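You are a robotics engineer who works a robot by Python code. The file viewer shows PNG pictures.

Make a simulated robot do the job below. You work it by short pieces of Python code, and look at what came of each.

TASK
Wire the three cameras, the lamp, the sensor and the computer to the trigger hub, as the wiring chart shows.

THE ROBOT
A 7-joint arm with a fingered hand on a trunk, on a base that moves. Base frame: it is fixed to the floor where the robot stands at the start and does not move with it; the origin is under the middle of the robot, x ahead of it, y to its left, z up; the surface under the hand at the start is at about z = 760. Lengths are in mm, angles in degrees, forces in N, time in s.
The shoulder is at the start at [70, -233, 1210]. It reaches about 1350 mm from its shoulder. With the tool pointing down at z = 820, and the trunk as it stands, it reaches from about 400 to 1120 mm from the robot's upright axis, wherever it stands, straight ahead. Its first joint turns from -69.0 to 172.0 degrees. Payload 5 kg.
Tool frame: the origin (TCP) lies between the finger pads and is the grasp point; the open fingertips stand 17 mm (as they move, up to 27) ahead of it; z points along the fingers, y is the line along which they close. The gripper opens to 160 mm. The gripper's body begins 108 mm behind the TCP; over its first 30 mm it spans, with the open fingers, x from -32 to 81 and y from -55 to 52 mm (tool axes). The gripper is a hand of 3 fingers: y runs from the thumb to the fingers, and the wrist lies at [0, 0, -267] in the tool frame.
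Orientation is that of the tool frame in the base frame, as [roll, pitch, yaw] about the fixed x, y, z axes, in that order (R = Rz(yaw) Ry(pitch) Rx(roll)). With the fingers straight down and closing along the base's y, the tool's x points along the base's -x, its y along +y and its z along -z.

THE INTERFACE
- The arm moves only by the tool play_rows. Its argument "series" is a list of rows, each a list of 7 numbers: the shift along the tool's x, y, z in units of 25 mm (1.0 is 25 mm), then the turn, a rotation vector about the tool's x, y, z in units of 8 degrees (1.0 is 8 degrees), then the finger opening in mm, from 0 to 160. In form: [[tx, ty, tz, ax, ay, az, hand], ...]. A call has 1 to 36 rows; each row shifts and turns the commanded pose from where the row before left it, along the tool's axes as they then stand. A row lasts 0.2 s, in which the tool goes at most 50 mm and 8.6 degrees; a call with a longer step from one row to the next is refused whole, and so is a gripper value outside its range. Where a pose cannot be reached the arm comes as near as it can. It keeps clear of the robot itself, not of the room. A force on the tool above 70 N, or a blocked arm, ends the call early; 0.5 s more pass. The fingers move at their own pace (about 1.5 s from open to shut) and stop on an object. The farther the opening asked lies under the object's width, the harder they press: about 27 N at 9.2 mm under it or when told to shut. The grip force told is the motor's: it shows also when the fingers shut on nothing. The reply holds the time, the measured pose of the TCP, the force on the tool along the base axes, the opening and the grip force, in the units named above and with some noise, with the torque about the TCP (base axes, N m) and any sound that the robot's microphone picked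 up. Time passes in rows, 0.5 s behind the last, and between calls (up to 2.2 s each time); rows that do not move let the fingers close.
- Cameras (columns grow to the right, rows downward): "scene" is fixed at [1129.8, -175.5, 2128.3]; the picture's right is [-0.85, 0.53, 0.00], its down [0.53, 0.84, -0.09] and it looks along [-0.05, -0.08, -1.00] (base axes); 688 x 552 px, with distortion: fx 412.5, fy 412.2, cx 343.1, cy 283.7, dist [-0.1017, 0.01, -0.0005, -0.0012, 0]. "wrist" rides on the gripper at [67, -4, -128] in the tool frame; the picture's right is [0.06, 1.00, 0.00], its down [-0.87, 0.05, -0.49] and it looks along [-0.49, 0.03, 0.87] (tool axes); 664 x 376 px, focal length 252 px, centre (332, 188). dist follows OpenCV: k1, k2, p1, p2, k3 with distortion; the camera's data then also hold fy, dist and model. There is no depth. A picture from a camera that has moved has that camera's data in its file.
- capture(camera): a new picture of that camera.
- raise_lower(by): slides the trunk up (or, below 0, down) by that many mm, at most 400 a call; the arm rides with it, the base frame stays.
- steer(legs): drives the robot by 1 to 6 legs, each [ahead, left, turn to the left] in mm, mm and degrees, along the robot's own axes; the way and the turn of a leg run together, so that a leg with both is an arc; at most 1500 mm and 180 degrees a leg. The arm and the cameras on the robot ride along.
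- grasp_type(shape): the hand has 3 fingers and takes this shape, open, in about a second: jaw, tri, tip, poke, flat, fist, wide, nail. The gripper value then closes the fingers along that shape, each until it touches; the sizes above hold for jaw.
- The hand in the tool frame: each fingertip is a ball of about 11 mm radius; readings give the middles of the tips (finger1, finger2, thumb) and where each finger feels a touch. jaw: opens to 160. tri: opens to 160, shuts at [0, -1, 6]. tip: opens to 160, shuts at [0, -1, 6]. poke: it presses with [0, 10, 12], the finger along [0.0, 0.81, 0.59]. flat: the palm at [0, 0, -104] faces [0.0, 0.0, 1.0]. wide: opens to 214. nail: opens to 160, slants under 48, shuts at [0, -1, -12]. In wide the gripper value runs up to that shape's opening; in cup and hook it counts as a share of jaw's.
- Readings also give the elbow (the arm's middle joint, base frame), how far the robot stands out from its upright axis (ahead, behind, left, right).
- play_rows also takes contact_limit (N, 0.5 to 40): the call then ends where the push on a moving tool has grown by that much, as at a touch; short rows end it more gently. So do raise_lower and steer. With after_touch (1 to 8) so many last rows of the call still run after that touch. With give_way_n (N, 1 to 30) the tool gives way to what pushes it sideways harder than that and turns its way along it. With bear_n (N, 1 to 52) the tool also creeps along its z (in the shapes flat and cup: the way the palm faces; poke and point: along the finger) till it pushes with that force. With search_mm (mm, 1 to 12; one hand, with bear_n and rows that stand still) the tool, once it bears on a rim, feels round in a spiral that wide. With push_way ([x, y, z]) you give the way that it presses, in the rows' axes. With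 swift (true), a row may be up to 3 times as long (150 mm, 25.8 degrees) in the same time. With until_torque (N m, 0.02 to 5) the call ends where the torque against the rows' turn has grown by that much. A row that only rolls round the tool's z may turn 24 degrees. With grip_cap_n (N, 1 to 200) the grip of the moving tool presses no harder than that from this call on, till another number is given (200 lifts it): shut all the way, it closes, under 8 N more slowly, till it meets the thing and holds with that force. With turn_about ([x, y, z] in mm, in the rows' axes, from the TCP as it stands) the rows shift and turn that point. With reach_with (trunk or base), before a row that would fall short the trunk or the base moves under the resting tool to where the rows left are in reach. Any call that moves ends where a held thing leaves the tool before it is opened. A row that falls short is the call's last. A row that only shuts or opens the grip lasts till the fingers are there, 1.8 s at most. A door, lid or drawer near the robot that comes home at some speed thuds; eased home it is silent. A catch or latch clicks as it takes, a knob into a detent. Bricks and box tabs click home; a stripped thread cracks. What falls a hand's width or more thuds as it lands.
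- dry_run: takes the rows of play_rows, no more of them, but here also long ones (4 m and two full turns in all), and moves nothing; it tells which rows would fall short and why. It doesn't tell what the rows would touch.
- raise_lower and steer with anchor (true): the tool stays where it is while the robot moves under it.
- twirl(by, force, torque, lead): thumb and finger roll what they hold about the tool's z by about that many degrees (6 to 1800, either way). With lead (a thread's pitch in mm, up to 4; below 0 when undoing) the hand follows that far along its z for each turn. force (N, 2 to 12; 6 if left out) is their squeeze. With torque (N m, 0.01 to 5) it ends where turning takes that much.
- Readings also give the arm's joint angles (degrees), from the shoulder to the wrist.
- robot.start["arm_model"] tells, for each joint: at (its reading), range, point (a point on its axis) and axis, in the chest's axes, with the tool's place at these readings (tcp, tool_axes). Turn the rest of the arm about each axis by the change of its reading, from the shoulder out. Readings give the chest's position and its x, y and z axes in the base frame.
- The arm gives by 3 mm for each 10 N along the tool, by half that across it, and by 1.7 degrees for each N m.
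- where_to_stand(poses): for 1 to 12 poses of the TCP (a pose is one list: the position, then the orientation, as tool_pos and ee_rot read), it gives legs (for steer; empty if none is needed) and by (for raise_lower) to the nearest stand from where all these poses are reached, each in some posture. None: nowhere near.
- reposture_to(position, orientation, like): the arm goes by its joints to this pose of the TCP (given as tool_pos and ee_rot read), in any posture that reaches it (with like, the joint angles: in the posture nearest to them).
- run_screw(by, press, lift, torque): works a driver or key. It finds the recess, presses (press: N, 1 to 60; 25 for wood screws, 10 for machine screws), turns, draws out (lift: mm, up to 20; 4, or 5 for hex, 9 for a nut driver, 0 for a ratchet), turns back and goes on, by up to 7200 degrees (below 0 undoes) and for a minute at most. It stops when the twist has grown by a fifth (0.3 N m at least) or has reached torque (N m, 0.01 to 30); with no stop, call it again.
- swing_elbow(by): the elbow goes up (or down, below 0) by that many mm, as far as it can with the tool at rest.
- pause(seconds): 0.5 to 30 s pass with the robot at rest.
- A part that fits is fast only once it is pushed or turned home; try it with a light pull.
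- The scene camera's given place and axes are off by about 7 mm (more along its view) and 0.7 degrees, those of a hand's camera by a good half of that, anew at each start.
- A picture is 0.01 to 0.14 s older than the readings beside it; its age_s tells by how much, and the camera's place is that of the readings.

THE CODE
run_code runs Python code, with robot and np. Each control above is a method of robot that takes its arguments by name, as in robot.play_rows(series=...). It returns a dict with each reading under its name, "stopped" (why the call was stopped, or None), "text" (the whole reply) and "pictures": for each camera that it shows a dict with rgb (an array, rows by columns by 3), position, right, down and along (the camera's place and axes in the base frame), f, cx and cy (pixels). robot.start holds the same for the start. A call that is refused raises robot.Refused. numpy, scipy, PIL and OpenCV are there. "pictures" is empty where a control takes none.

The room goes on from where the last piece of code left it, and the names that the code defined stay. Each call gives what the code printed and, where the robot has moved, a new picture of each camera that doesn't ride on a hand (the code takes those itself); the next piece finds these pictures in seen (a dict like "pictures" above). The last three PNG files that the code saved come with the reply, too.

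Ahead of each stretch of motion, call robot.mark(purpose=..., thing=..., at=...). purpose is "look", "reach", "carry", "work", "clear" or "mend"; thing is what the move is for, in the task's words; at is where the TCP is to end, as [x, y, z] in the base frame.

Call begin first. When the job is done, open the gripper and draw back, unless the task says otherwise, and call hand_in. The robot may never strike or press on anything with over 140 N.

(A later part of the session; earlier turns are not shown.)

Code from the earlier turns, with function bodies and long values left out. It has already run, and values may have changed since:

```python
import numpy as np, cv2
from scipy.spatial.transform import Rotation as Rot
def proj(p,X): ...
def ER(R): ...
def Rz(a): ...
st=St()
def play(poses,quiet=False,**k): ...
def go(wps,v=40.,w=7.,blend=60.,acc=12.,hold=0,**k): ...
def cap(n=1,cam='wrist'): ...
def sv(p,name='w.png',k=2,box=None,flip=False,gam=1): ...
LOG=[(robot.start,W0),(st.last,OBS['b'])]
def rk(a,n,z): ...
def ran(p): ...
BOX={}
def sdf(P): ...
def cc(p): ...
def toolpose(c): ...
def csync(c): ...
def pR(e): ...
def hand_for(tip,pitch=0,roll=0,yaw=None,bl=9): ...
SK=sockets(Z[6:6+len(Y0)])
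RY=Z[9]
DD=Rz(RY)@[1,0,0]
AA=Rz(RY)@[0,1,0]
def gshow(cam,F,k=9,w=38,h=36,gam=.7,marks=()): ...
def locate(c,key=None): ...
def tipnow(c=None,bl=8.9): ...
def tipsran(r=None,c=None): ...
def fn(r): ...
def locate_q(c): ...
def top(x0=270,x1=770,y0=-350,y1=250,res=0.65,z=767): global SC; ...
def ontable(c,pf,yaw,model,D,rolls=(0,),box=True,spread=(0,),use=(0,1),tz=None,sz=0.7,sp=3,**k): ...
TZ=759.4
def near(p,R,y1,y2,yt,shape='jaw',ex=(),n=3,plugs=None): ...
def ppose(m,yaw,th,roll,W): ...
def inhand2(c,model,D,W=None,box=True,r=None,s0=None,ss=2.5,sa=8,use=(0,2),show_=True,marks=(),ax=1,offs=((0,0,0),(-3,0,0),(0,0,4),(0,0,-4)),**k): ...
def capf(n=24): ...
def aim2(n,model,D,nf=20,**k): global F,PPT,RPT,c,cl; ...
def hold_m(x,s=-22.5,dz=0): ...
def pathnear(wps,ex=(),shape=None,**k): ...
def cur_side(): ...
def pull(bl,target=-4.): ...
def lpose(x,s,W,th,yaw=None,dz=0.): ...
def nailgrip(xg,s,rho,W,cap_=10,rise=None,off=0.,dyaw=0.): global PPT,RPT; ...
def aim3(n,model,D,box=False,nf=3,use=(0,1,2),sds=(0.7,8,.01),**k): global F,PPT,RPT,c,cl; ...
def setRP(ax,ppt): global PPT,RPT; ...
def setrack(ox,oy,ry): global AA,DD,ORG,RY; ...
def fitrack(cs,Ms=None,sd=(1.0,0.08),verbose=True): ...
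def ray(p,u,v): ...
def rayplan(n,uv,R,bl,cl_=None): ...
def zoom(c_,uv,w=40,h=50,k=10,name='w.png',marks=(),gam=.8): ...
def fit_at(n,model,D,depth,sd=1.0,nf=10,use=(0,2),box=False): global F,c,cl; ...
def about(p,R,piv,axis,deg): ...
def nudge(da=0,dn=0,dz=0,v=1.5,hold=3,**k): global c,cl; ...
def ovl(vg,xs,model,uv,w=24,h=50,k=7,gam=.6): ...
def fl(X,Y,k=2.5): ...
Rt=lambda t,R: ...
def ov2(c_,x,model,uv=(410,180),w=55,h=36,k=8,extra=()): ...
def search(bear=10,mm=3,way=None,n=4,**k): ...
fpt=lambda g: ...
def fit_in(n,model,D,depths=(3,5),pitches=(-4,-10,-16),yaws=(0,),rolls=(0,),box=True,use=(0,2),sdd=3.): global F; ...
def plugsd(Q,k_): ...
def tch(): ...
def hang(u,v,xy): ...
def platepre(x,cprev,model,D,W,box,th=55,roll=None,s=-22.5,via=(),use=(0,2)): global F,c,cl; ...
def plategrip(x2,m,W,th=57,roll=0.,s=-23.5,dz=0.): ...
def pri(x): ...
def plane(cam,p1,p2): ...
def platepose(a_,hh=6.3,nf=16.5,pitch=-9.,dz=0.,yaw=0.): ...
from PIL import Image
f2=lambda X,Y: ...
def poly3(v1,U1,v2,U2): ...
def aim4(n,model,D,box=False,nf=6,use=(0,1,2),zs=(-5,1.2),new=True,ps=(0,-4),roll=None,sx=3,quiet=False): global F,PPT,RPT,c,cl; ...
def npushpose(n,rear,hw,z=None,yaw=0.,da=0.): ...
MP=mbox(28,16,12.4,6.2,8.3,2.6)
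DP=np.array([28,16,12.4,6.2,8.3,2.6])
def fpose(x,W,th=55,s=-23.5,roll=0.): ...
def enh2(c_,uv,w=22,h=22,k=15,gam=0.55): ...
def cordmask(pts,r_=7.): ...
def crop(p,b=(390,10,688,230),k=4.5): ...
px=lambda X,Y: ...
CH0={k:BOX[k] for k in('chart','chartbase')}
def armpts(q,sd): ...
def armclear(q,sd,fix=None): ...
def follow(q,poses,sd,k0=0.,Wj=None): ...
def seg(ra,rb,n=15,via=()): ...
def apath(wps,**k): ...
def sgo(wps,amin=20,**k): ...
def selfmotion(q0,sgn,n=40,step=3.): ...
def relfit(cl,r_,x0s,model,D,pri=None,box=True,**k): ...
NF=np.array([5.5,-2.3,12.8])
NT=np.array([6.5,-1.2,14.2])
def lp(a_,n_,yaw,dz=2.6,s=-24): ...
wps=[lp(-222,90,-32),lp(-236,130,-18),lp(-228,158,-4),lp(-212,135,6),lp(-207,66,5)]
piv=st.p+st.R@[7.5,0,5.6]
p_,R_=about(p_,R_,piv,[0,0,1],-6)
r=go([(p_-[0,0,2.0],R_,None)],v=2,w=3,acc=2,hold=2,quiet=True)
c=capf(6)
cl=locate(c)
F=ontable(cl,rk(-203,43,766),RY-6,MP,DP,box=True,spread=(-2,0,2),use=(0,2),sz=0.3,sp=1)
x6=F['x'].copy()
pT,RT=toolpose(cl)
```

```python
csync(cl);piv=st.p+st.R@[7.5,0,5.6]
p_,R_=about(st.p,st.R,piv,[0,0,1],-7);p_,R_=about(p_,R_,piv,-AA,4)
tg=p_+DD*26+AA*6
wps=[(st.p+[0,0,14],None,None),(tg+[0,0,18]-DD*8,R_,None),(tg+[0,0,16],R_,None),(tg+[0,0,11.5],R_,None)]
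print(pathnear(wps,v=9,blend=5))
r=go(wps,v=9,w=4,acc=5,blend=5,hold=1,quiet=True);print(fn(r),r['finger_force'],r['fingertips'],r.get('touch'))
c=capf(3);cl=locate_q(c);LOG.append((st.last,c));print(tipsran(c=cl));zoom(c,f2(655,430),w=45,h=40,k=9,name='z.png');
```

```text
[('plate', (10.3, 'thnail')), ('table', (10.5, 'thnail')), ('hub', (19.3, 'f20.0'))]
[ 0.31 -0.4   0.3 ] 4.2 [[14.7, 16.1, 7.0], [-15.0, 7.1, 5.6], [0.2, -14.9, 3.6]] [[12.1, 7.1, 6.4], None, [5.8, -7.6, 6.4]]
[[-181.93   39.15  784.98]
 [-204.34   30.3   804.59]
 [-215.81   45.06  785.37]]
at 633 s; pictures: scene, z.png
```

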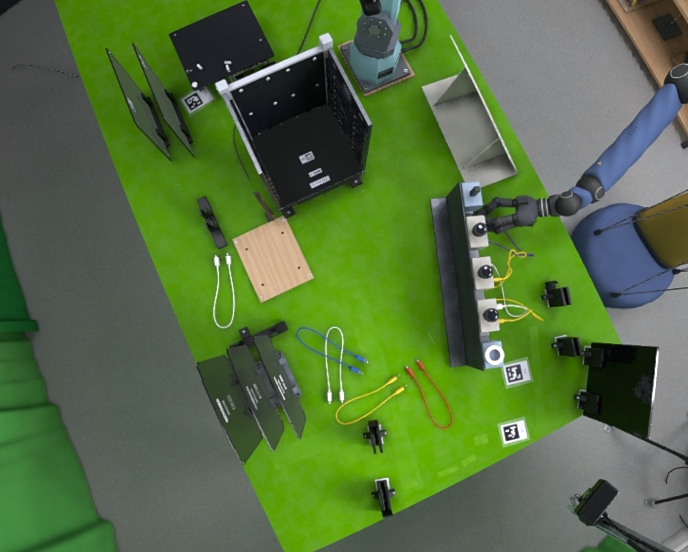

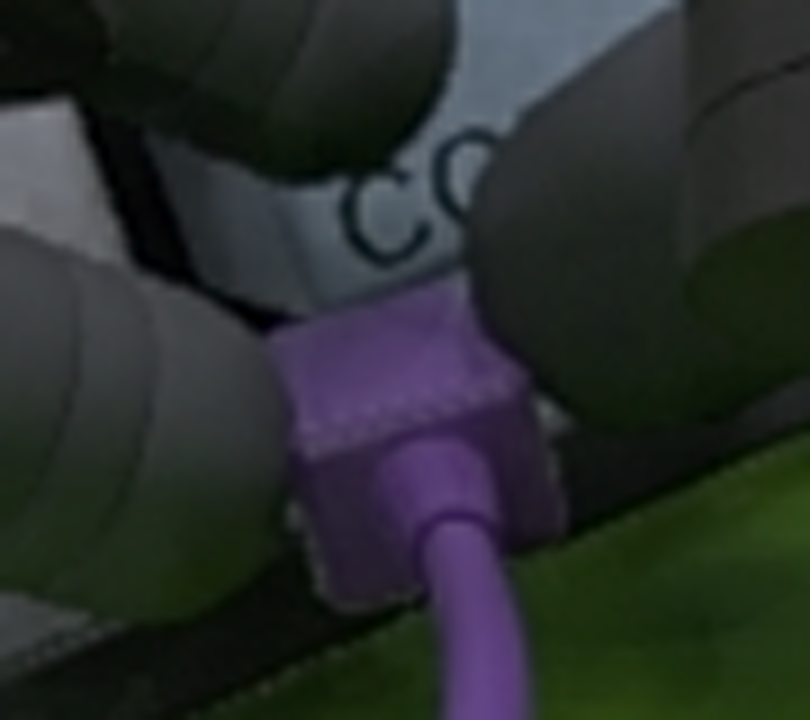

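```python
r=play([(st.p,st.R,14.5)],quiet=True);print(fn(r),r['fingertips'],r.get('touch'))
c=capf(6);cl=locate_q(c);LOG.append((st.last,c));vg=cc(cl)
x0s=[np.r_[rk(-203+da,n0,780),RY+y0,-9,0] for da,y0 in ((0,-10),(-3,-20)) for n0 in (14,18)]
F=relfit(cl,st.last,x0s,MP,DP,pri=lambda x:[(x[2]-780)/1.5]);x5=F['x'].copy();Image.fromarray(gshow(vg,F,w=44,h=40,k=8)).save('f.png');print(tipsran(c=cl))
```

```text
[ 0.17 -0.04  0.19] [[15.0, 18.4, 6.0], [-15.0, 17.4, 5.4], [-0.1, -18.7, 4.9]] None
sc 58 [-208.58   21.91  779.82] [-32.17 -14.99  -0.28] [0.46 0.4  0.11 0.36 0.3  0.76] balls [[-27.1, 15.1, 14.0], [-3.4, 8.2, 31.0], [-12.0, -21.3, 6.9]]
[[-179.86   39.06  786.28]
 [-195.52   27.02  808.89]
 [-219.45   44.57  783.49]]
at 635 s; pictures: scene, f.png
```

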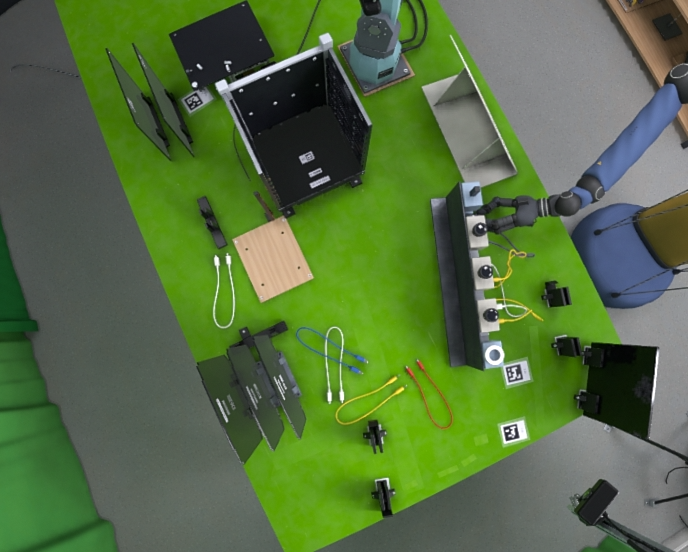

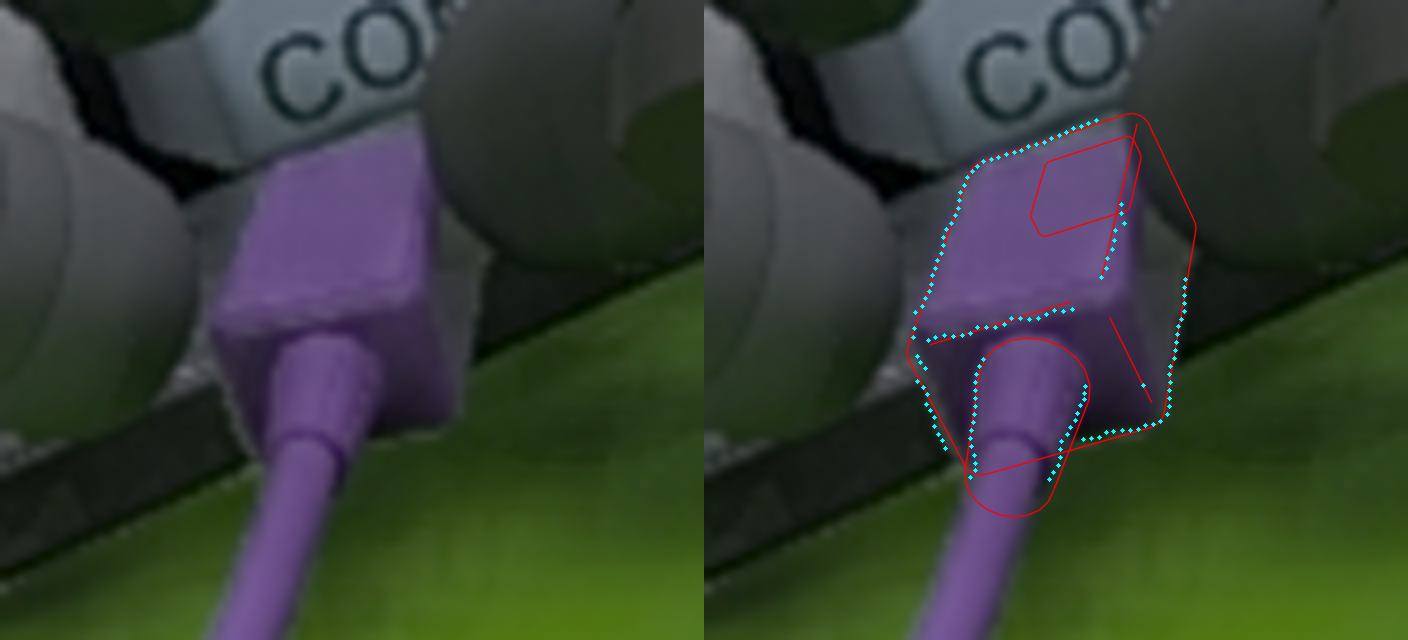

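```python
csync(cl);mm_=hold_m(x5,-23.5);mm_[2]=774.6;g=18.
pg,Rg,hg=ppose(mm_,RY-23,56,0.5,16)
print(ran(mm_),near(pg,Rg,g/2+10.5,g/2+10.5,-g/2-11,'jaw',n=3),ran(pg+Rg@[15,g/2+10.5,6.3]).round(1),ran(pg+Rg@([15,g/2+10.5,6.3]+NF)).round(1),ran(pg+Rg@([0,-g/2-11,4.8]+NT)).round(1))
dn=max(0,25.5-ran(pg+Rg@([15,g/2+10.5,6.3]+NF))[1]);pg=pg-DD*dn;print(dn)
r=go([(pg+[0,0,8],Rg,g),(pg,Rg,g)],v=3,w=3.5,acc=2,blend=2,hold=2,quiet=True);print(fn(r),r.get('touch'),r['fingertips'])
c=capf(8);cl=locate_q(c);LOG.append((st.last,c));vg=cc(cl);print(tipsran(c=cl))
x0s=[np.r_[x5[:3]+[0,0,dz_]-DD*dn_,x5[3]+y0,x5[4],r0] for dz_,dn_ in ((0,0),(-2,2),(0,-3)) for y0,r0 in ((0,0),(5,5))]
F=relfit(cl,st.last,x0s,MP,DP);x6=F['x'].copy();Image.fromarray(gshow(vg,F,w=44,h=40,k=8)).save('f.png')
```

```text
[-196.49   41.12  774.6 ] [(0.0, 'plate', 'f10.0'), (1.8, 'table', 'thnail'), (9.0, 'H_SENS', 'f11.75')] [-177.5   32.5  775.9] [-179.6   25.5  763.8] [-216.9   41.7  760. ]
0
[-1.19  1.35  5.54] [[10.6, 17.8, 18.2], None, [7.1, -22.4, 18.2]] [[14.7, 19.1, 6.3], [-15.1, 19.0, 6.5], [-0.1, -19.7, 3.9]]
[[-179.     32.31  777.03]
 [-196.6    22.83  799.13]
 [-216.37   50.46  775.15]]
sc 56 [-213.13   19.27  778.04] [-42.23 -13.56   7.25] [0.45 0.66 0.11 0.3  0.29 0.65] balls [[-31.9, 17.2, 4.5], [-8.4, 12.8, 22.3], [-21.0, -22.9, 5.0]]
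at 637 s; pictures: scene, f.png
```

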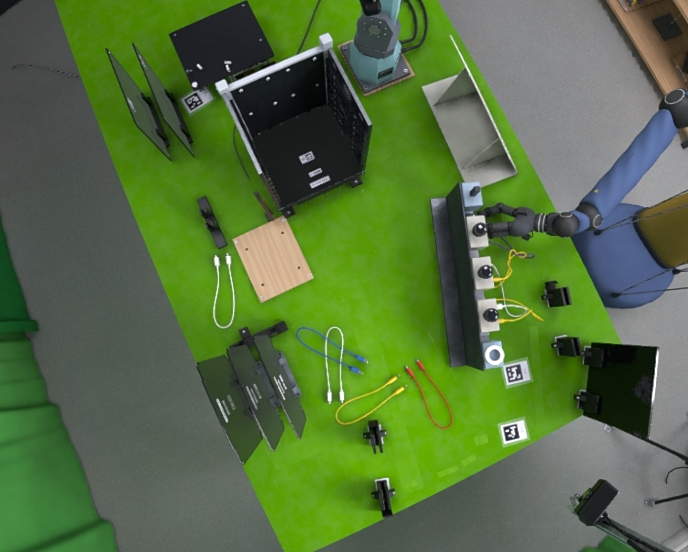

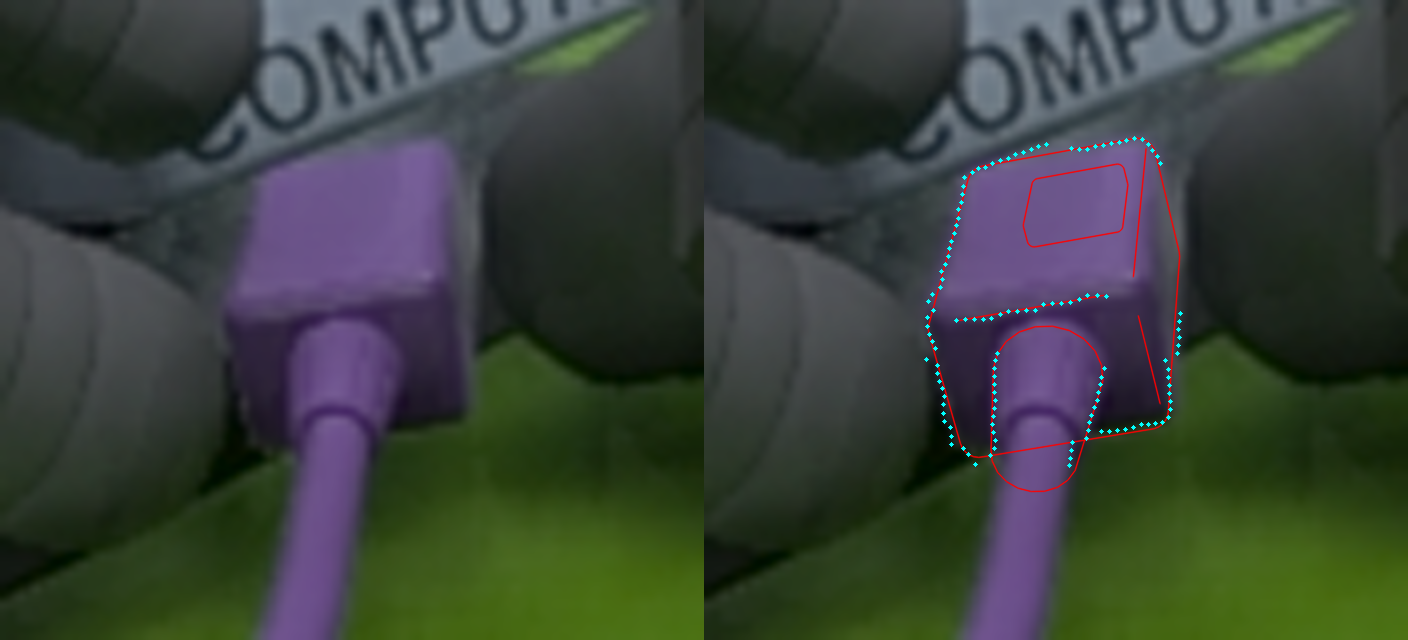

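```python
csync(cl);f1=st.p+st.R@[15,19,6.3]
p_,R_=about(st.p,st.R,f1,[0,0,1],-8);p_,R_=about(p_,R_,f1,Rz(RY-30)[:,0],-1.0);p_=p_-[0,0,0.6]-DD*0.6
r=go([(p_,R_,None)],v=2,w=3,acc=2,hold=1,quiet=True);print(fn(r),r.get('touch'))
r=play([(st.p,st.R,0.)],grip_cap_n=9,quiet=True);print(fn(r),r['finger_force'],r['fingertips'],r.get('touch'))
c=capf(8);cl=locate_q(c);LOG.append((st.last,c));pT,RT=toolpose(cl)
x0=x6.copy();x0[3]+=7;x0[:3]+=hold_m(x6,-24)-hold_m(x0,-24)-Rz(x6[3])[:,0]*3;RPT,PPT=RT.T@pR(x0[3:]),RT.T@(x0[:3]-pT)
F=inhand2(cl,MP,DP,box=True,s0=-24,ss=2)
```

```text
[-1.07 -0.31  5.3 ] [[16.2, 24.4, 15.1], None, [7.0, -22.3, 18.8]]
[-0.59  0.12  3.81] 6.3 [[14.9, 17.5, 5.6], [-15.6, 15.1, 5.7], [0.4, -15.1, 4.7]] [[12.8, 9.0, 5.7], [-11.4, 12.8, 18.1], [3.4, -6.3, 7.0]]
sc 34 a,n,z [-214.71   18.94  779.29] ypr [-40.93 -18.71   3.95] sd [0.38 0.71 0.13 0.37 0.34 0.85] moved [ 4.16 -4.24  0.82] [-5.7  -5.15 -3.3 ]
 touches in plug [[-34.3, 8.2, 4.7], [-28.3, -8.8, 4.8]] balls [[-34.8, 16.8, 5.8], [-10.8, 6.3, 21.8], [-28.6, -18.3, 6.0]]
at 639 s; pictures: scene, f.png
```

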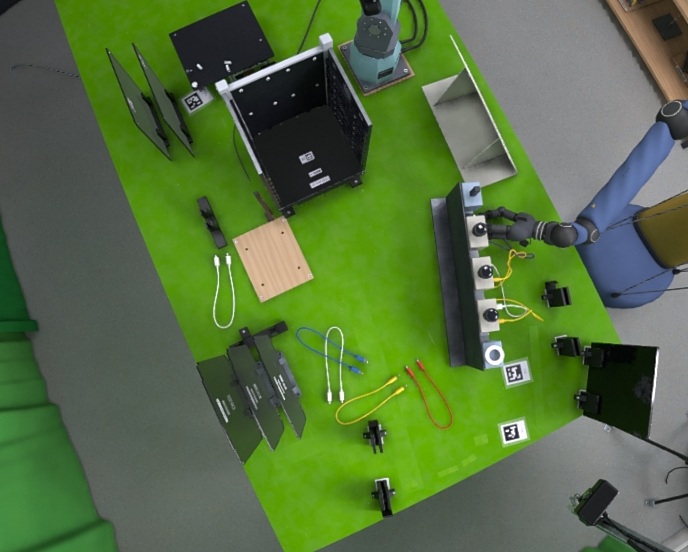

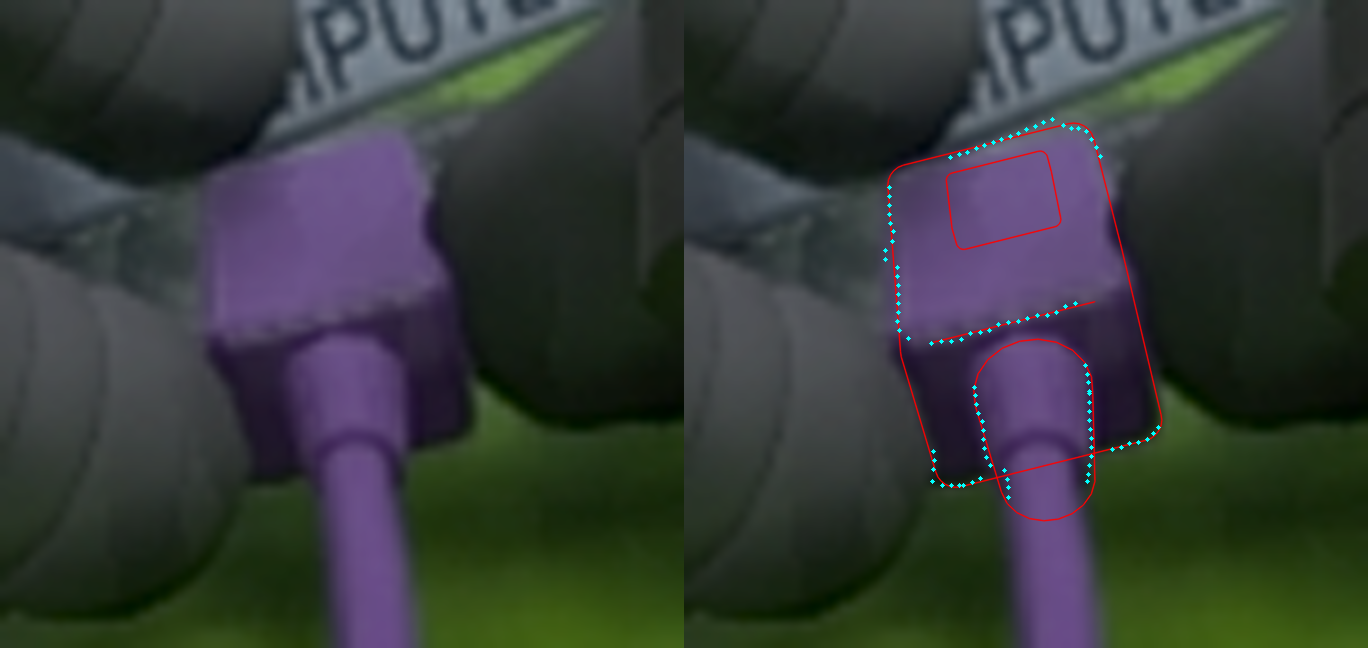

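```python
csync(cl)
robot.mark(purpose='carry',thing='purple lead plug for SENSOR OUT',at=rk(-245,30,915).round().tolist())
r=go([(st.p+[0,0,6]-DD*3,None,None),(st.p+[0,0,22]-DD*16,None,None)],v=6,acc=2.5,blend=4,hold=2,quiet=True,grip_cap_n=11);print(fn(r),r['finger_force'],r['fingertips'],r.get('touch'))
c=capf(8);cl=locate_q(c);LOG.append((st.last,c));pT,RT=toolpose(cl)
F=inhand2(cl,MP,DP,box=True,s0=-24,ss=0.5,offs=((0,0,0),(-3,0,0),(0,0,-6),(0,0,6)))
```

```text
[-0.34 -0.1  -0.13] 7.6 [[14.6, 17.3, 7.2], [-14.4, 15.1, 5.9], [0.4, -15.1, 4.7]] [[12.6, 9.1, 4.8], [-10.9, 13.0, 18.2], [1.5, -5.1, 6.1]]
sc 40 a,n,z [-210.28   40.33  801.93] ypr [-41.42 -16.85   4.85] sd [0.25 0.44 0.1  0.32 0.26 1.  ] moved [-2.37 -3.39  2.87] [-6.33 -3.35 -2.39]
 touches in plug [[-28.5, 7.7, 1.9], [-20.8, -8.6, 3.7]] balls [[-27.5, 16.3, 0.9], [-6.0, 6.7, 18.0], [-22.1, -18.6, 2.9]]
at 641 s; pictures: scene, f.png
```

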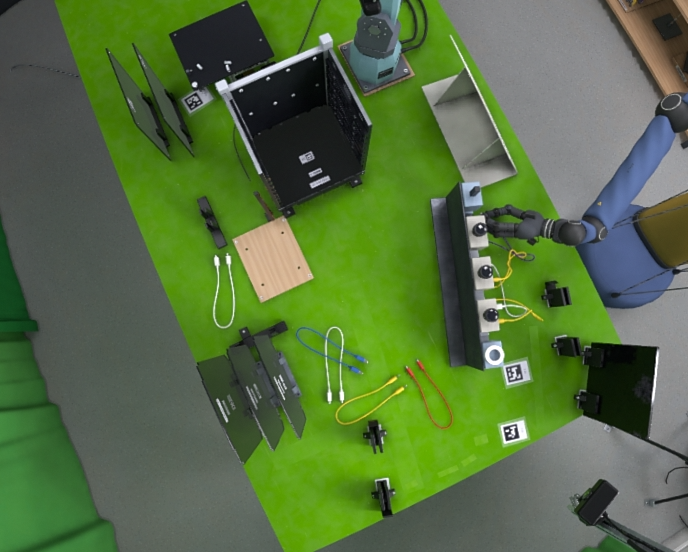

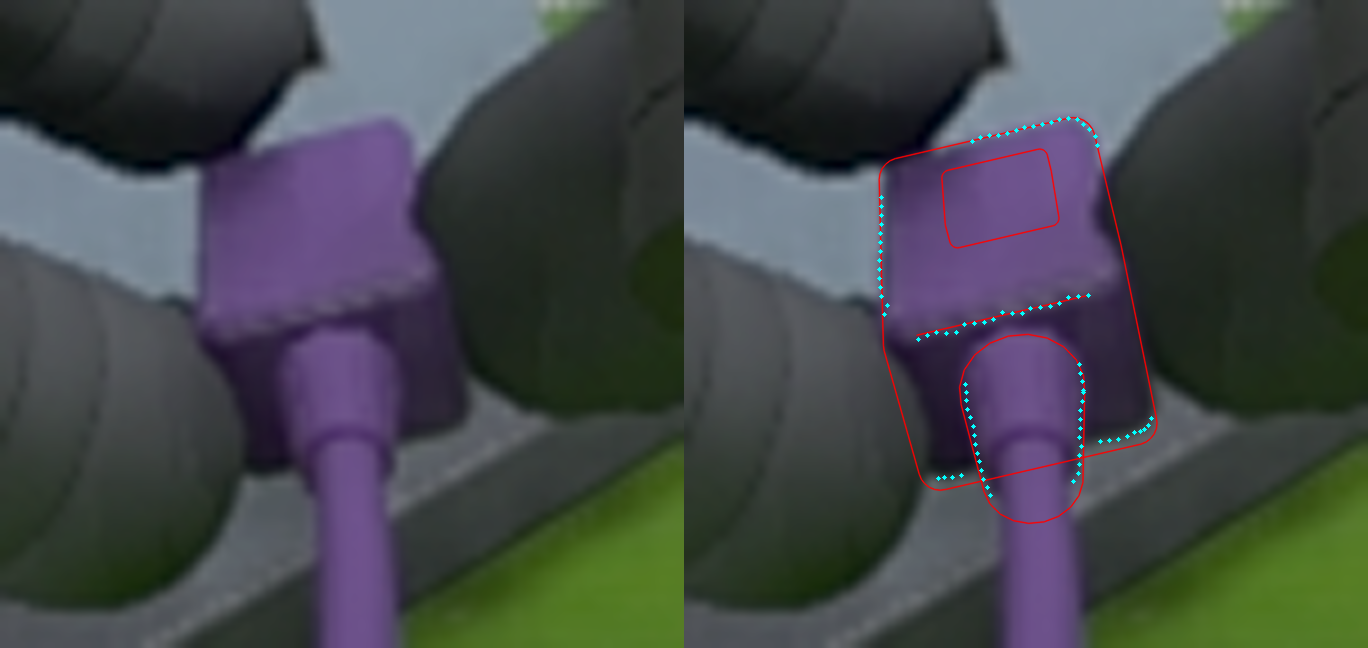

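```python
print((np.array(st.last['touch'][1])-F['PPT'])@F['RPT'])
RPT,PPT=F['RPT'],F['PPT'];csync(cl);S_=SK['OUT']
p_,R_=hand_for(S_-DD*12,0,0,bl=6.2)
pm,Rm=hand_for(rk(-228,45,860),-5,2,yaw=RY-15,bl=6.2)
wps=[(pm,Rm,None),(p_-DD*10,R_,None),(p_,R_,None)]
print(ER(R_),pathnear(wps,v=20,w=6,blend=20),near(p_+DD*14.5,R_,17.3,15.1,-15.1,'jaw',n=4));print(apath(wps,v=20,w=6,blend=20))
pb,Rb=about(p_+DD*14.5,R_,p_+DD*14.5+R_@[7.5,1,5.9],-AA,16);print(near(pb+DD*4,Rb,17.3,4,-15.1,'jaw',n=4),apath(wps+[(pb+DD*4,Rb,None)],v=20,w=6,blend=20))
```

```text
[-1.44  7.13  5.87]
[162.16  34.98 135.58] [('chart', (-4.1, 'th2.5')), ('tops', (14.0, 'f20.0')), ('H_SENS', (28.9, 'f11.25')), ('table', (33.4, 'thnail'))] [(-3.7, 'chart', 'th2.75'), (-0.5, 'tops', 'f20.0'), (24.1, 'sensrod', 'f20.0'), (50.5, 'hub', 'thnail')]
((108, 'holder1'), 30, array([ 10.,  24.,  16.,  92., -42., -61., -20.]))
[(-0.4, 'chart', 'th2.75'), (0.3, 'tops', 'f2nail'), (25.6, 'sensrod', 'f20.0'), (50.0, 'hub', 'thnail')] ((108, 'holder1'), 30, array([  3.,  29.,   5.,  94., -12., -45., -32.]))
at 641 s; pictures: none, as the robot has not moved
```

```python
SC=cap(10,'scene');b=(470,135,540,195);im=np.array(Image.fromarray(SC['rgb'][b[1]:b[3],b[0]:b[2]]).resize((70*14,60*14),Image.BICUBIC)).copy()
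c_,h_,R_c=BOX['chart']
for sz in (1,-1):
    u=proj(SC,c_+R_c@(h_*[0,1,sz]))[0];cv2.drawMarker(im,(int((u[0]+.5-b[0])*14),int((u[1]+.5-b[1])*14)),(255,0,0),0,20,2)
Image.fromarray(im).save('a.png')
rA,cA=[(a,b_) for a,b_ in LOG if abs(a['time_s']-568.4)<.2][-1];vA=cc(cA);im=np.array(Image.fromarray(cA['rgb']).resize((1328,752),Image.LANCZOS)).copy()
for t in np.linspace(-1,1,21):
    u=proj(vA,CH0['chart'][0]+CH0['chart'][2]@(h_*[0,1,t]))[0];cv2.drawMarker(im,(int(u[0]*2+1),int(u[1]*2+1)),(255,0,0),0,10,1)
Image.fromarray(im[::-1,::-1]).save('b.png')
```

```text
at 641 s; pictures: a.png, b.png
```

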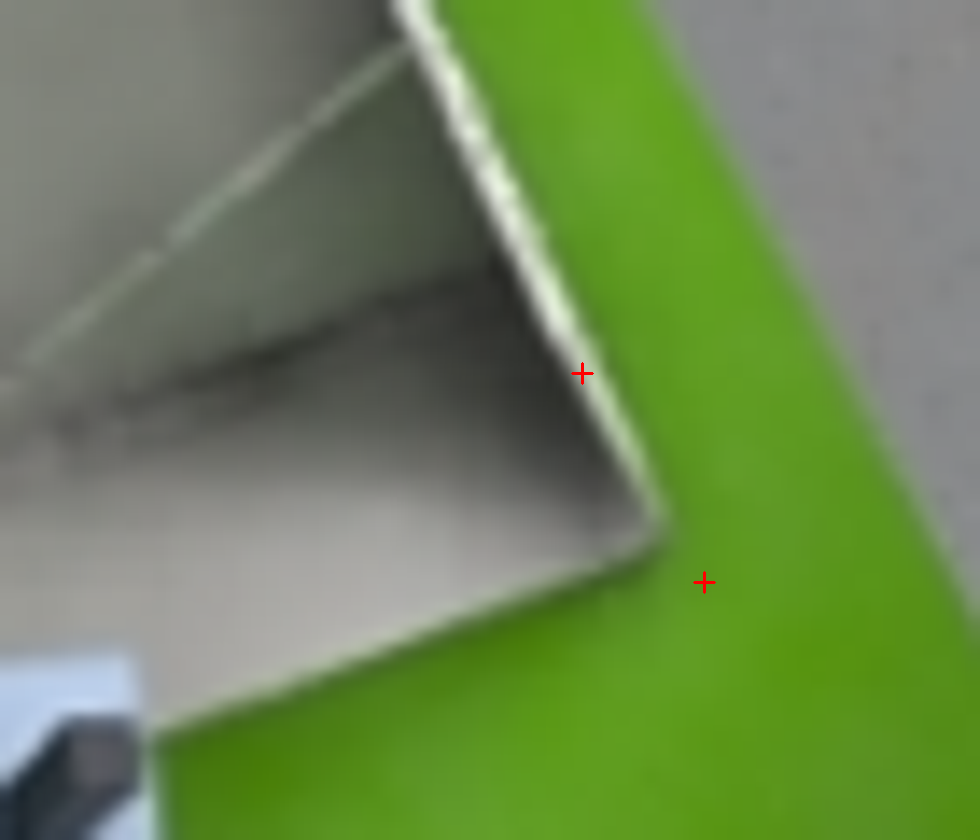

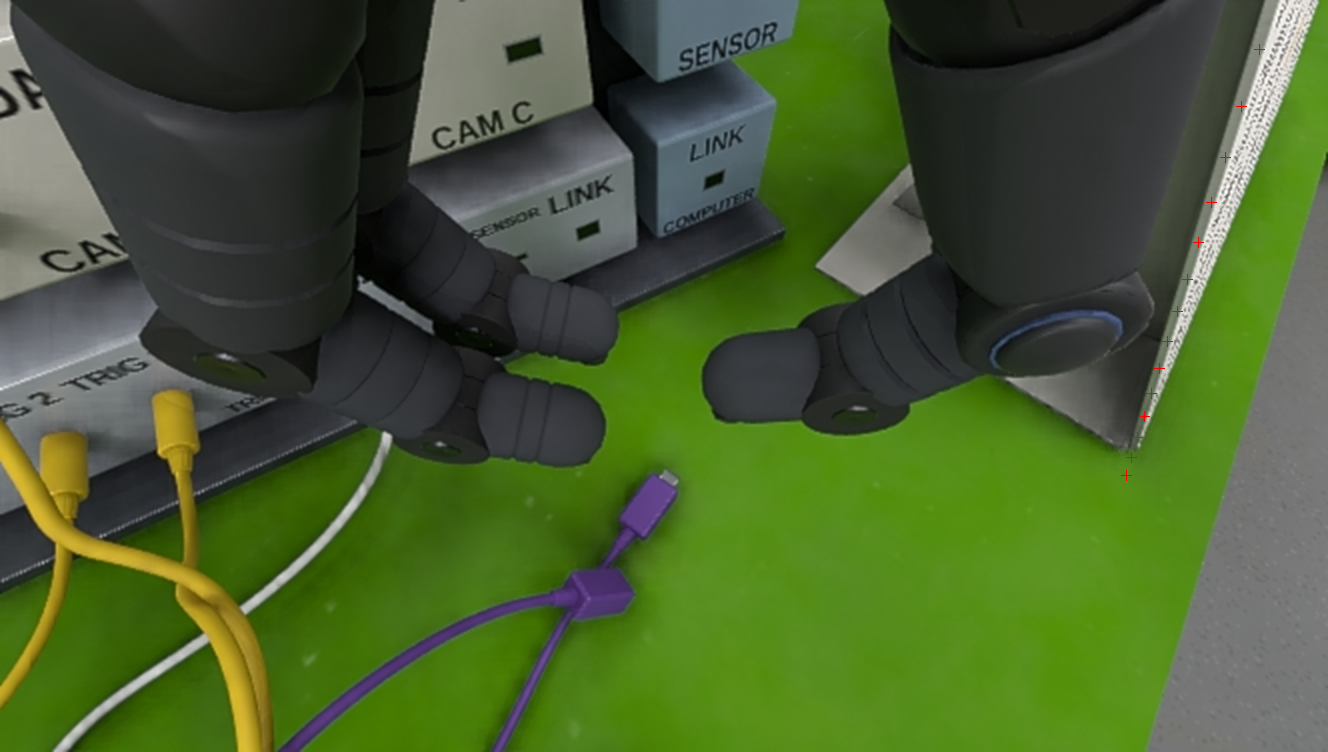

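```python
c_,h_,R_c=BOX['chart'];BOX['chart']=(c_-R_c[:,1]*7.5,h_-[0,7.5,0],R_c)
_ac=armclear
def armclear(q,sd,fix=None):
    pts,pw=armpts(q,sd)
    if fix is not None: pts=pts+(np.array(fix)-pw)
    t=np.linspace(0,1,12)[:,None];P_=np.vstack([pts[3]*(1-t)+pts[4]*t,pts[4]*(1-t[::3])+pts[5]*t[::3],pts[5]]);r_=np.r_[np.linspace(58,48,12),np.full(5,46)]
    o={n:(d-r_).min()-(12 if n=='chart' else 0) for n,d in sdf(P_).items()};n=min(o,key=o.get);return round(float(o[n])),n
print(pathnear(wps,v=20,w=6,blend=20))
r=sgo(wps,v=20,w=6,acc=5,blend=20,hold=2,quiet=True);print(fn(r),r['finger_force'],r['fingertips'],r.get('touch'))
aim2('OUT',MP,DP,nf=8,box=True,s0=-24.3,ss=0.7)
if r['touch'][1]: print((np.array(r['touch'][1])-F['PPT'])@F['RPT'])
```

```text
[('chart', (9.7, 'th2.25')), ('tops', (14.0, 'f20.0')), ('H_SENS', (28.9, 'f11.25')), ('table', (33.4, 'thnail'))]
12 clear (30, 'chart') | every row is in reach
arm ((108, 'holder1'), 30, array([ 10.,  24.,  16.,  92., -42., -61., -20.]))
[-0.01 -0.29  0.37] 7.5 [[15.6, 15.9, 6.2], [-14.4, 15.1, 5.9], [0.7, -15.3, 5.3]] [[12.6, 8.2, 5.1], [-11.5, 13.7, 18.1], [1.6, -4.9, 5.7]]
sockets ['B_DATA', 'C_TRIG', 'H_D1', 'H_D3', 'H_LINK', 'PC'] shift [ 1.71 -0.44 -0.17  0.05 -0.02  0.09] res 0.12521981224210776
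sc 37 a,n,z [-239.46   18.56  907.17] ypr [-0.19 -2.85 -0.28] sd [0.57 0.24 0.26 0.43 0.3  1.02] moved [-0.28 -0.4   1.43] [-0.11 -3.05 -0.58]
 touches in plug [[-28.1, 7.2, 1.6], [-20.7, -8.1, 3.6]] balls [[-28.8, 15.5, 1.0], [-4.8, 7.0, 16.9], [-21.6, -18.3, 1.7]]
tip minus socket (a,n,z) [ 0.75 12.37  1.  ]
[-0.41  7.99  5.15]
at 644 s; pictures: scene, w.png, f.png
```

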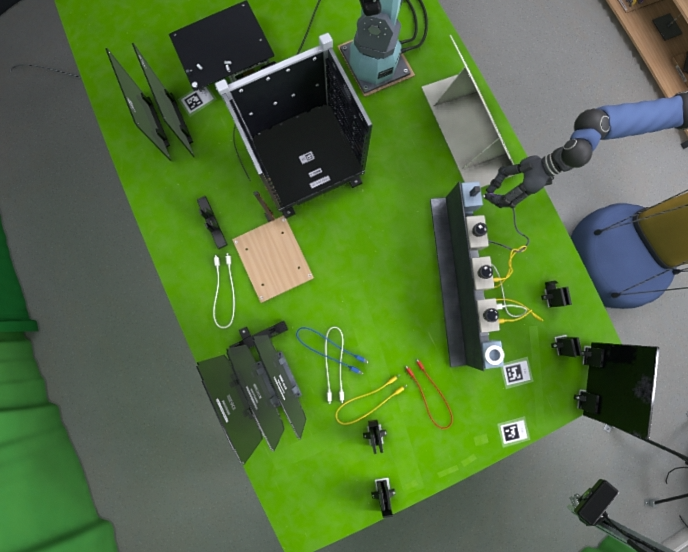

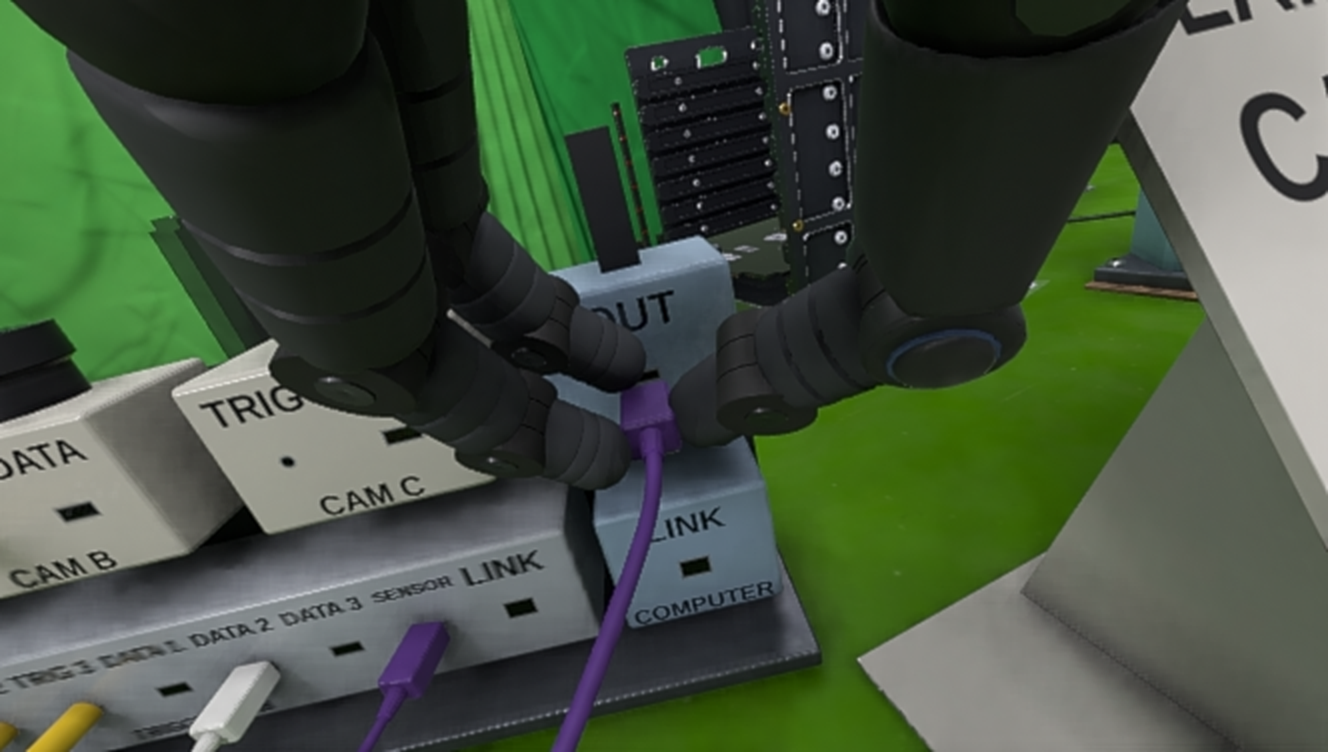

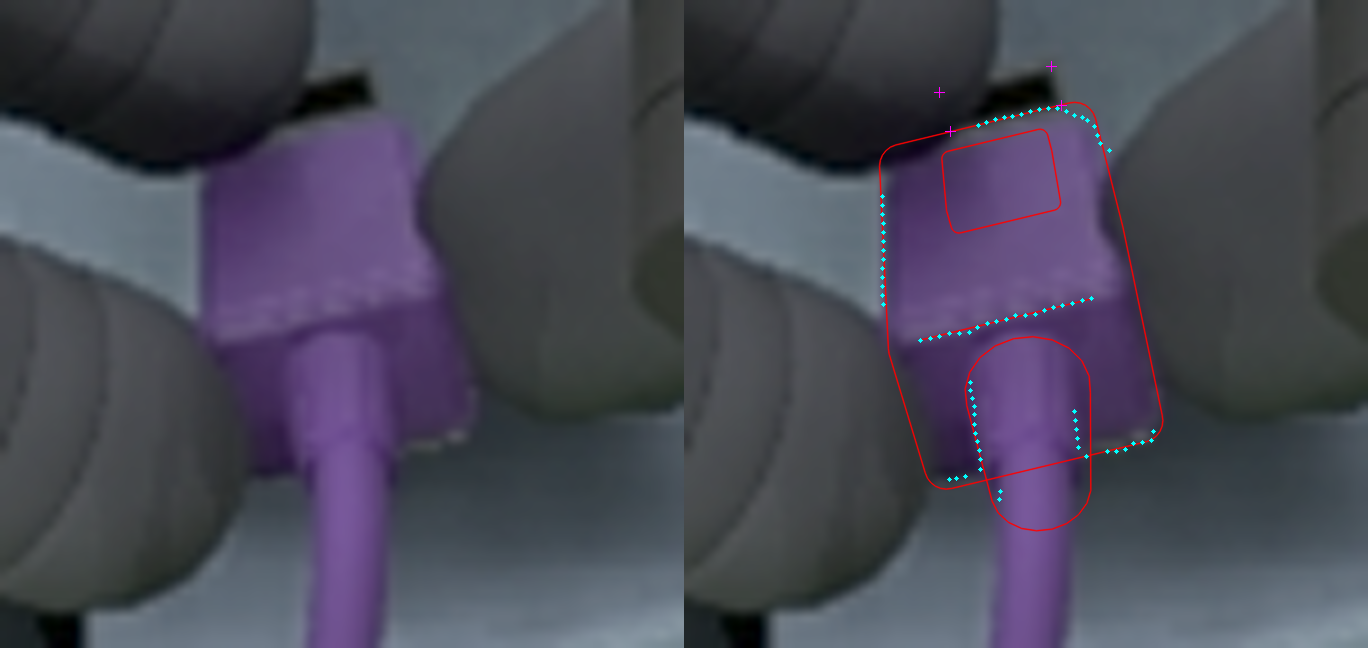

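```python
clN=cl;rA,cA=[(a,b_) for a,b_ in LOG if abs(a['time_s']-641)<.6][-1]
F=inhand2(cA,MP,DP,box=True,r=rA,s0=-23.2,ss=0.3,offs=((0,0,0),(-3,0,0),(2,0,0)));RPT,PPT=F['RPT'],F['PPT']
csync(clN);print(ran(tipnow(clN,6.2))-ran(S_))
vg=cc(clN);pT,RT=toolpose(clN);xN=np.r_[pT+RT@PPT,Rot.from_matrix(RT@RPT).as_euler('ZYX',degrees=True)];print(xN[3:]-[RY,0,0])
Image.fromarray(ovl(vg,[xN],MP,f2(650,418),w=30,h=32,k=10)).save('z.png')
```

```text
sc 40 a,n,z [-209.29   41.68  801.35] ypr [-41.4  -16.58   3.53] sd [0.18 0.28 0.1  0.33 0.24 0.98] moved [-1.01  0.27 -0.93] [ 0.41  3.31 -0.84]
 touches in plug [[-27.2, 7.8, 1.5], [-19.6, -8.5, 2.9]] balls [[-26.3, 16.5, 0.7], [-4.8, 6.5, 17.7], [-20.9, -18.6, 1.9]]
[ 1.03 13.32 -0.35]
[-0.07  0.48 -0.99]
at 644 s; pictures: f.png, z.png
```

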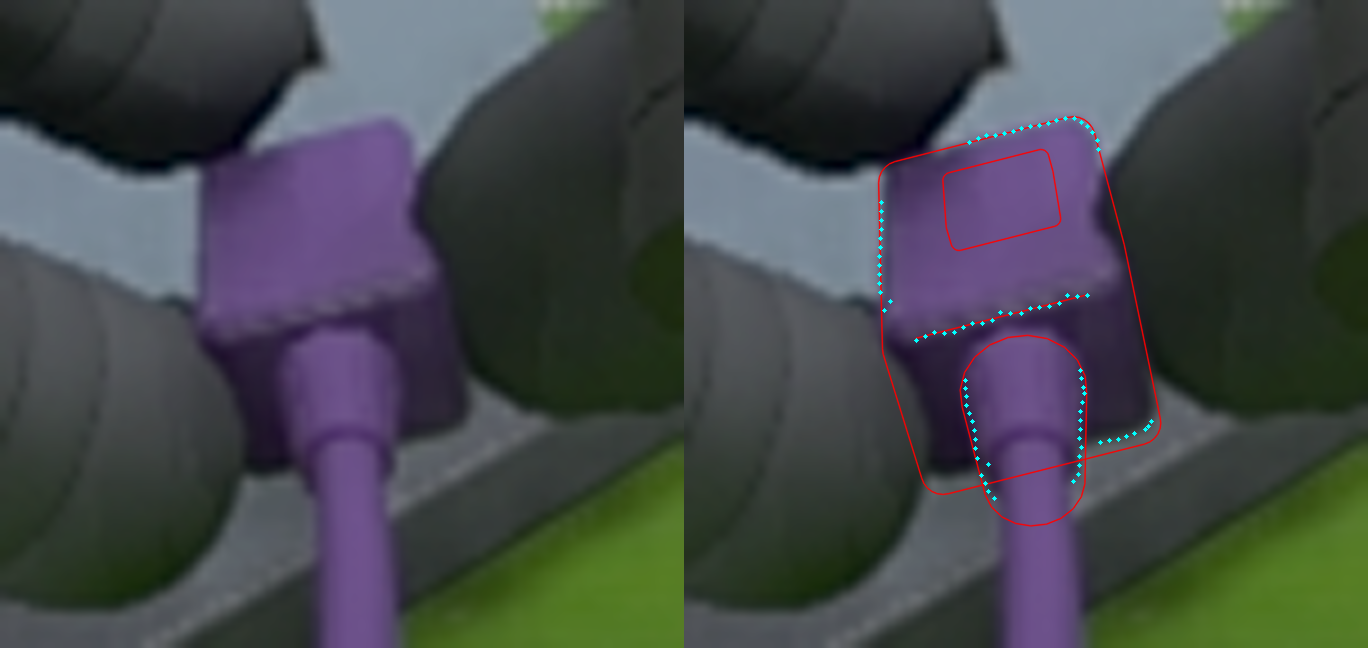

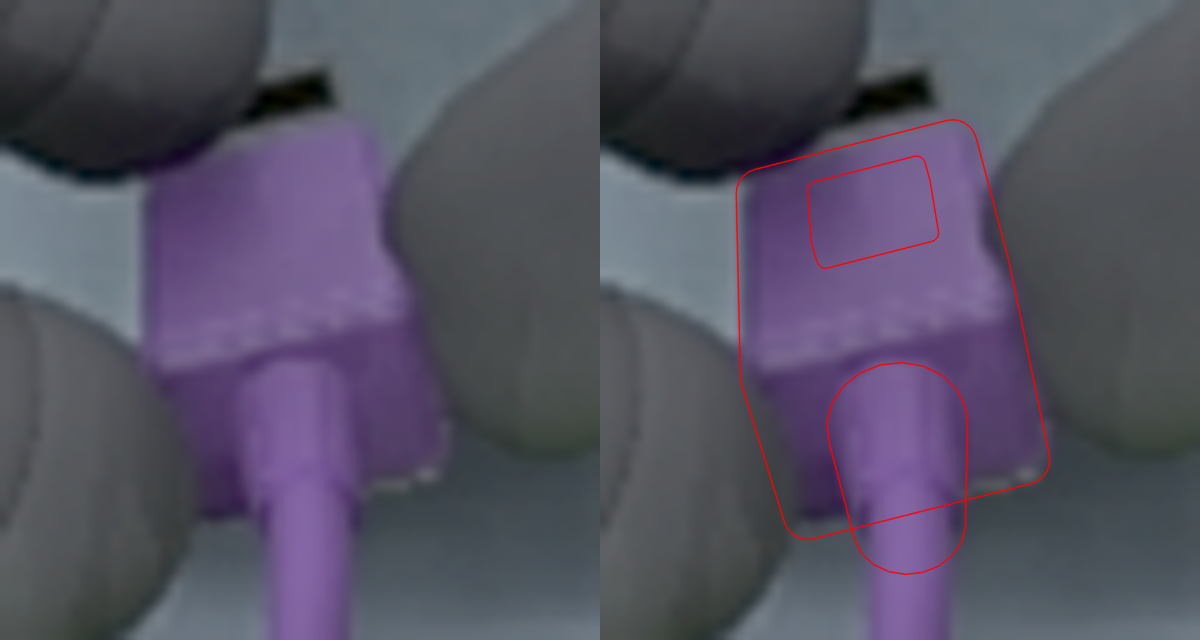

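```python
def losplan(n,bl,R):
    vg=cc(cl);pT,RT=toolpose(cl);oT=RT.T@(np.array(vg['position'])-pT);tT=PPT+RPT[:,0]*bl;dT=(tT-oT)/np.linalg.norm(tT-oT)
    return (lambda lam: SK[n]-R@(tT+dT*lam)),R@dT
cl=clN;_,R_=hand_for(S_,0,0,bl=6.2);pl,dW=losplan('OUT',6.2,R_);print(dW@AA,dW@DD,dW[2])
robot.mark(purpose='work',thing='purple lead plug into SENSOR OUT',at=pl(-6).round().tolist())
r=go([(pl(6),R_,None),(pl(3),R_,None)],v=3,w=2,acc=2,blend=1,hold=2,quiet=True);c=capf(5);cl=locate_q(c);print(fn(r),ran(tipnow(cl,6.2))-ran(S_),ran(toolpose(cl)[0])-ran(pl(3)))
csync(cl)
for lam in (0.8,-1.2):
    r=go([(pl(lam),R_,None)],v=1.2,acc=1.2,hold=2,quiet=True);c=capf(4);cl=locate_q(c);print(lam,fn(r),r.get('touch'),ran(tipnow(cl,6.2))-ran(S_))
    if np.linalg.norm(fn(r)-[0,0,0.2])>0.9: break
Image.fromarray(enh2(c,f2(650,412),w=26,h=28,k=12)).save('z.png')
```

```text
0.05910824754440052 0.9099109613498353 -0.41057064859491416
[-0.24  0.1  -0.66] [-0.33  2.99  1.03] [ 0.02  0.27 -0.13]
0.8 [ 0.04 -0.12  0.07] [[12.4, 8.6, 4.7], [-11.2, 13.1, 18.1], [1.9, -5.3, 5.8]] [-0.12 -0.11  1.06]
-1.2 [ 0.57  2.83 -0.35] [[13.5, 8.9, 5.3], [-16.0, 13.0, 17.9], [1.5, -5.0, 6.8]] [ 0.57 -0.81 -0.53]
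at 648 s; pictures: scene, z.png
```

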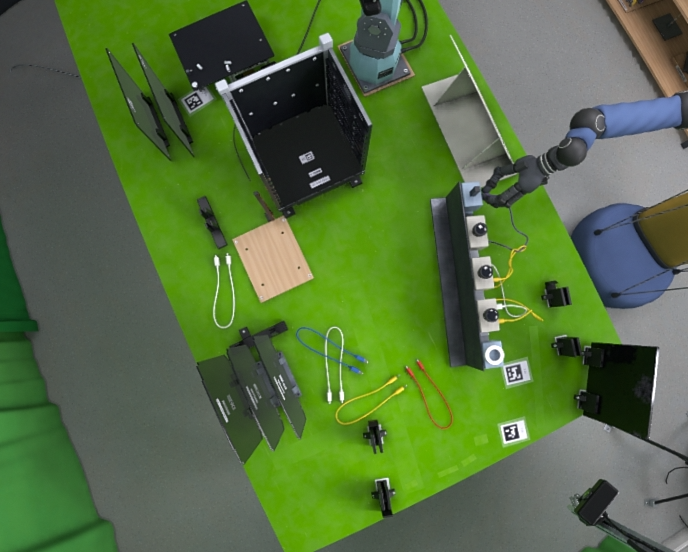

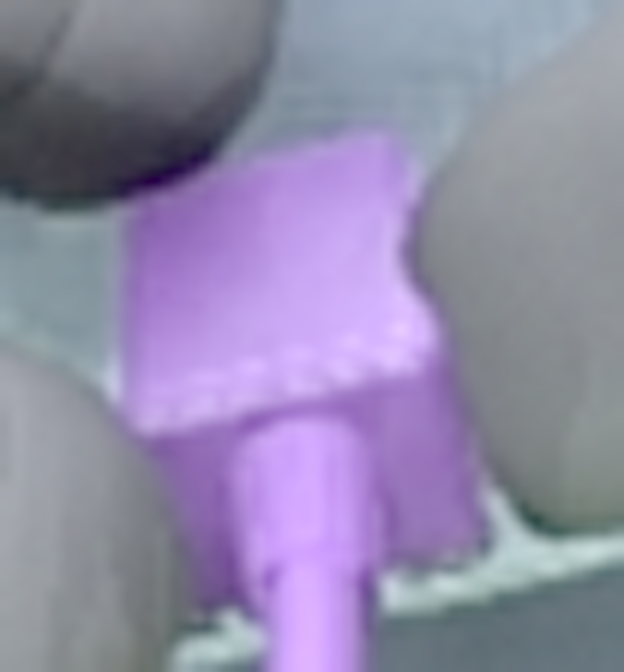

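```python
pT,RT=toolpose(cl);e2=np.array([-20.3,13.5,18.]);print(ran(pT+RT@e2),ran(pT+RT@[-16,13,17.9]),ran(pT+RT@[-14.4,15.1,5.9]),(e2-PPT)@RPT)
csync(cl)
for pit,dep in ((-6,1),(-12,2),(-12,3)):
    p_,R_=hand_for(S_+DD*dep+[0,0,0.1],pit,0,bl=6.2);print(pit,dep,ran(p_+R_@e2).round(1),ran(p_+R_@[-14.4,15.1,5.9]).round(1),near(p_,R_,16.5,15.1,-15.1,'jaw',n=2))
```

```text
[-234.62   -1.61  917.23] [-233.95    1.85  914.71] [-233.24   10.25  923.65] [ 7.01  5.1  11.25]
-6 1 [-235.1   -0.6  917.9] [-233.7   11.8  923. ] [(1.3, 'tops', 'f2nail'), (10.9, 'chart', 'th2.5')]
-12 2 [-235.1   -0.5  917.8] [-233.7   12.5  921.6] [(1.4, 'tops', 'f2nail'), (12.6, 'chart', 'th2.5')]
-12 3 [-235.1   -1.5  917.8] [-233.7   11.5  921.6] [(0.4, 'tops', 'f2nail'), (12.8, 'chart', 'th2.5')]
at 648 s; pictures: none, as the robot has not moved
```

```python
pa,Ra=hand_for(S_+DD*0.6+[0,0,0.0],-5,0,bl=6.2);p_,R_=hand_for(S_+DD*2.6+[0,0,0.2],-12,0,bl=6.2)
r=go([(pa,Ra,None),(p_,R_,None)],v=2,w=2.2,acc=2,blend=1,hold=2,quiet=True);c=capf(5);cl=locate_q(c);print(fn(r),r['finger_force'],r.get('touch'),ran(tipnow(cl,6.2))-ran(S_))
Image.fromarray(enh2(c,f2(650,412),w=26,h=28,k=12)).save('z.png')
```

```text
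[ 0.09  1.1  -0.58] 8.3 [[12.8, 8.1, 4.5], [-15.5, 13.3, 18.3], [2.3, -5.3, 4.3]] [-1.1  -3.08  1.26]
at 649 s; pictures: scene, z.png
```

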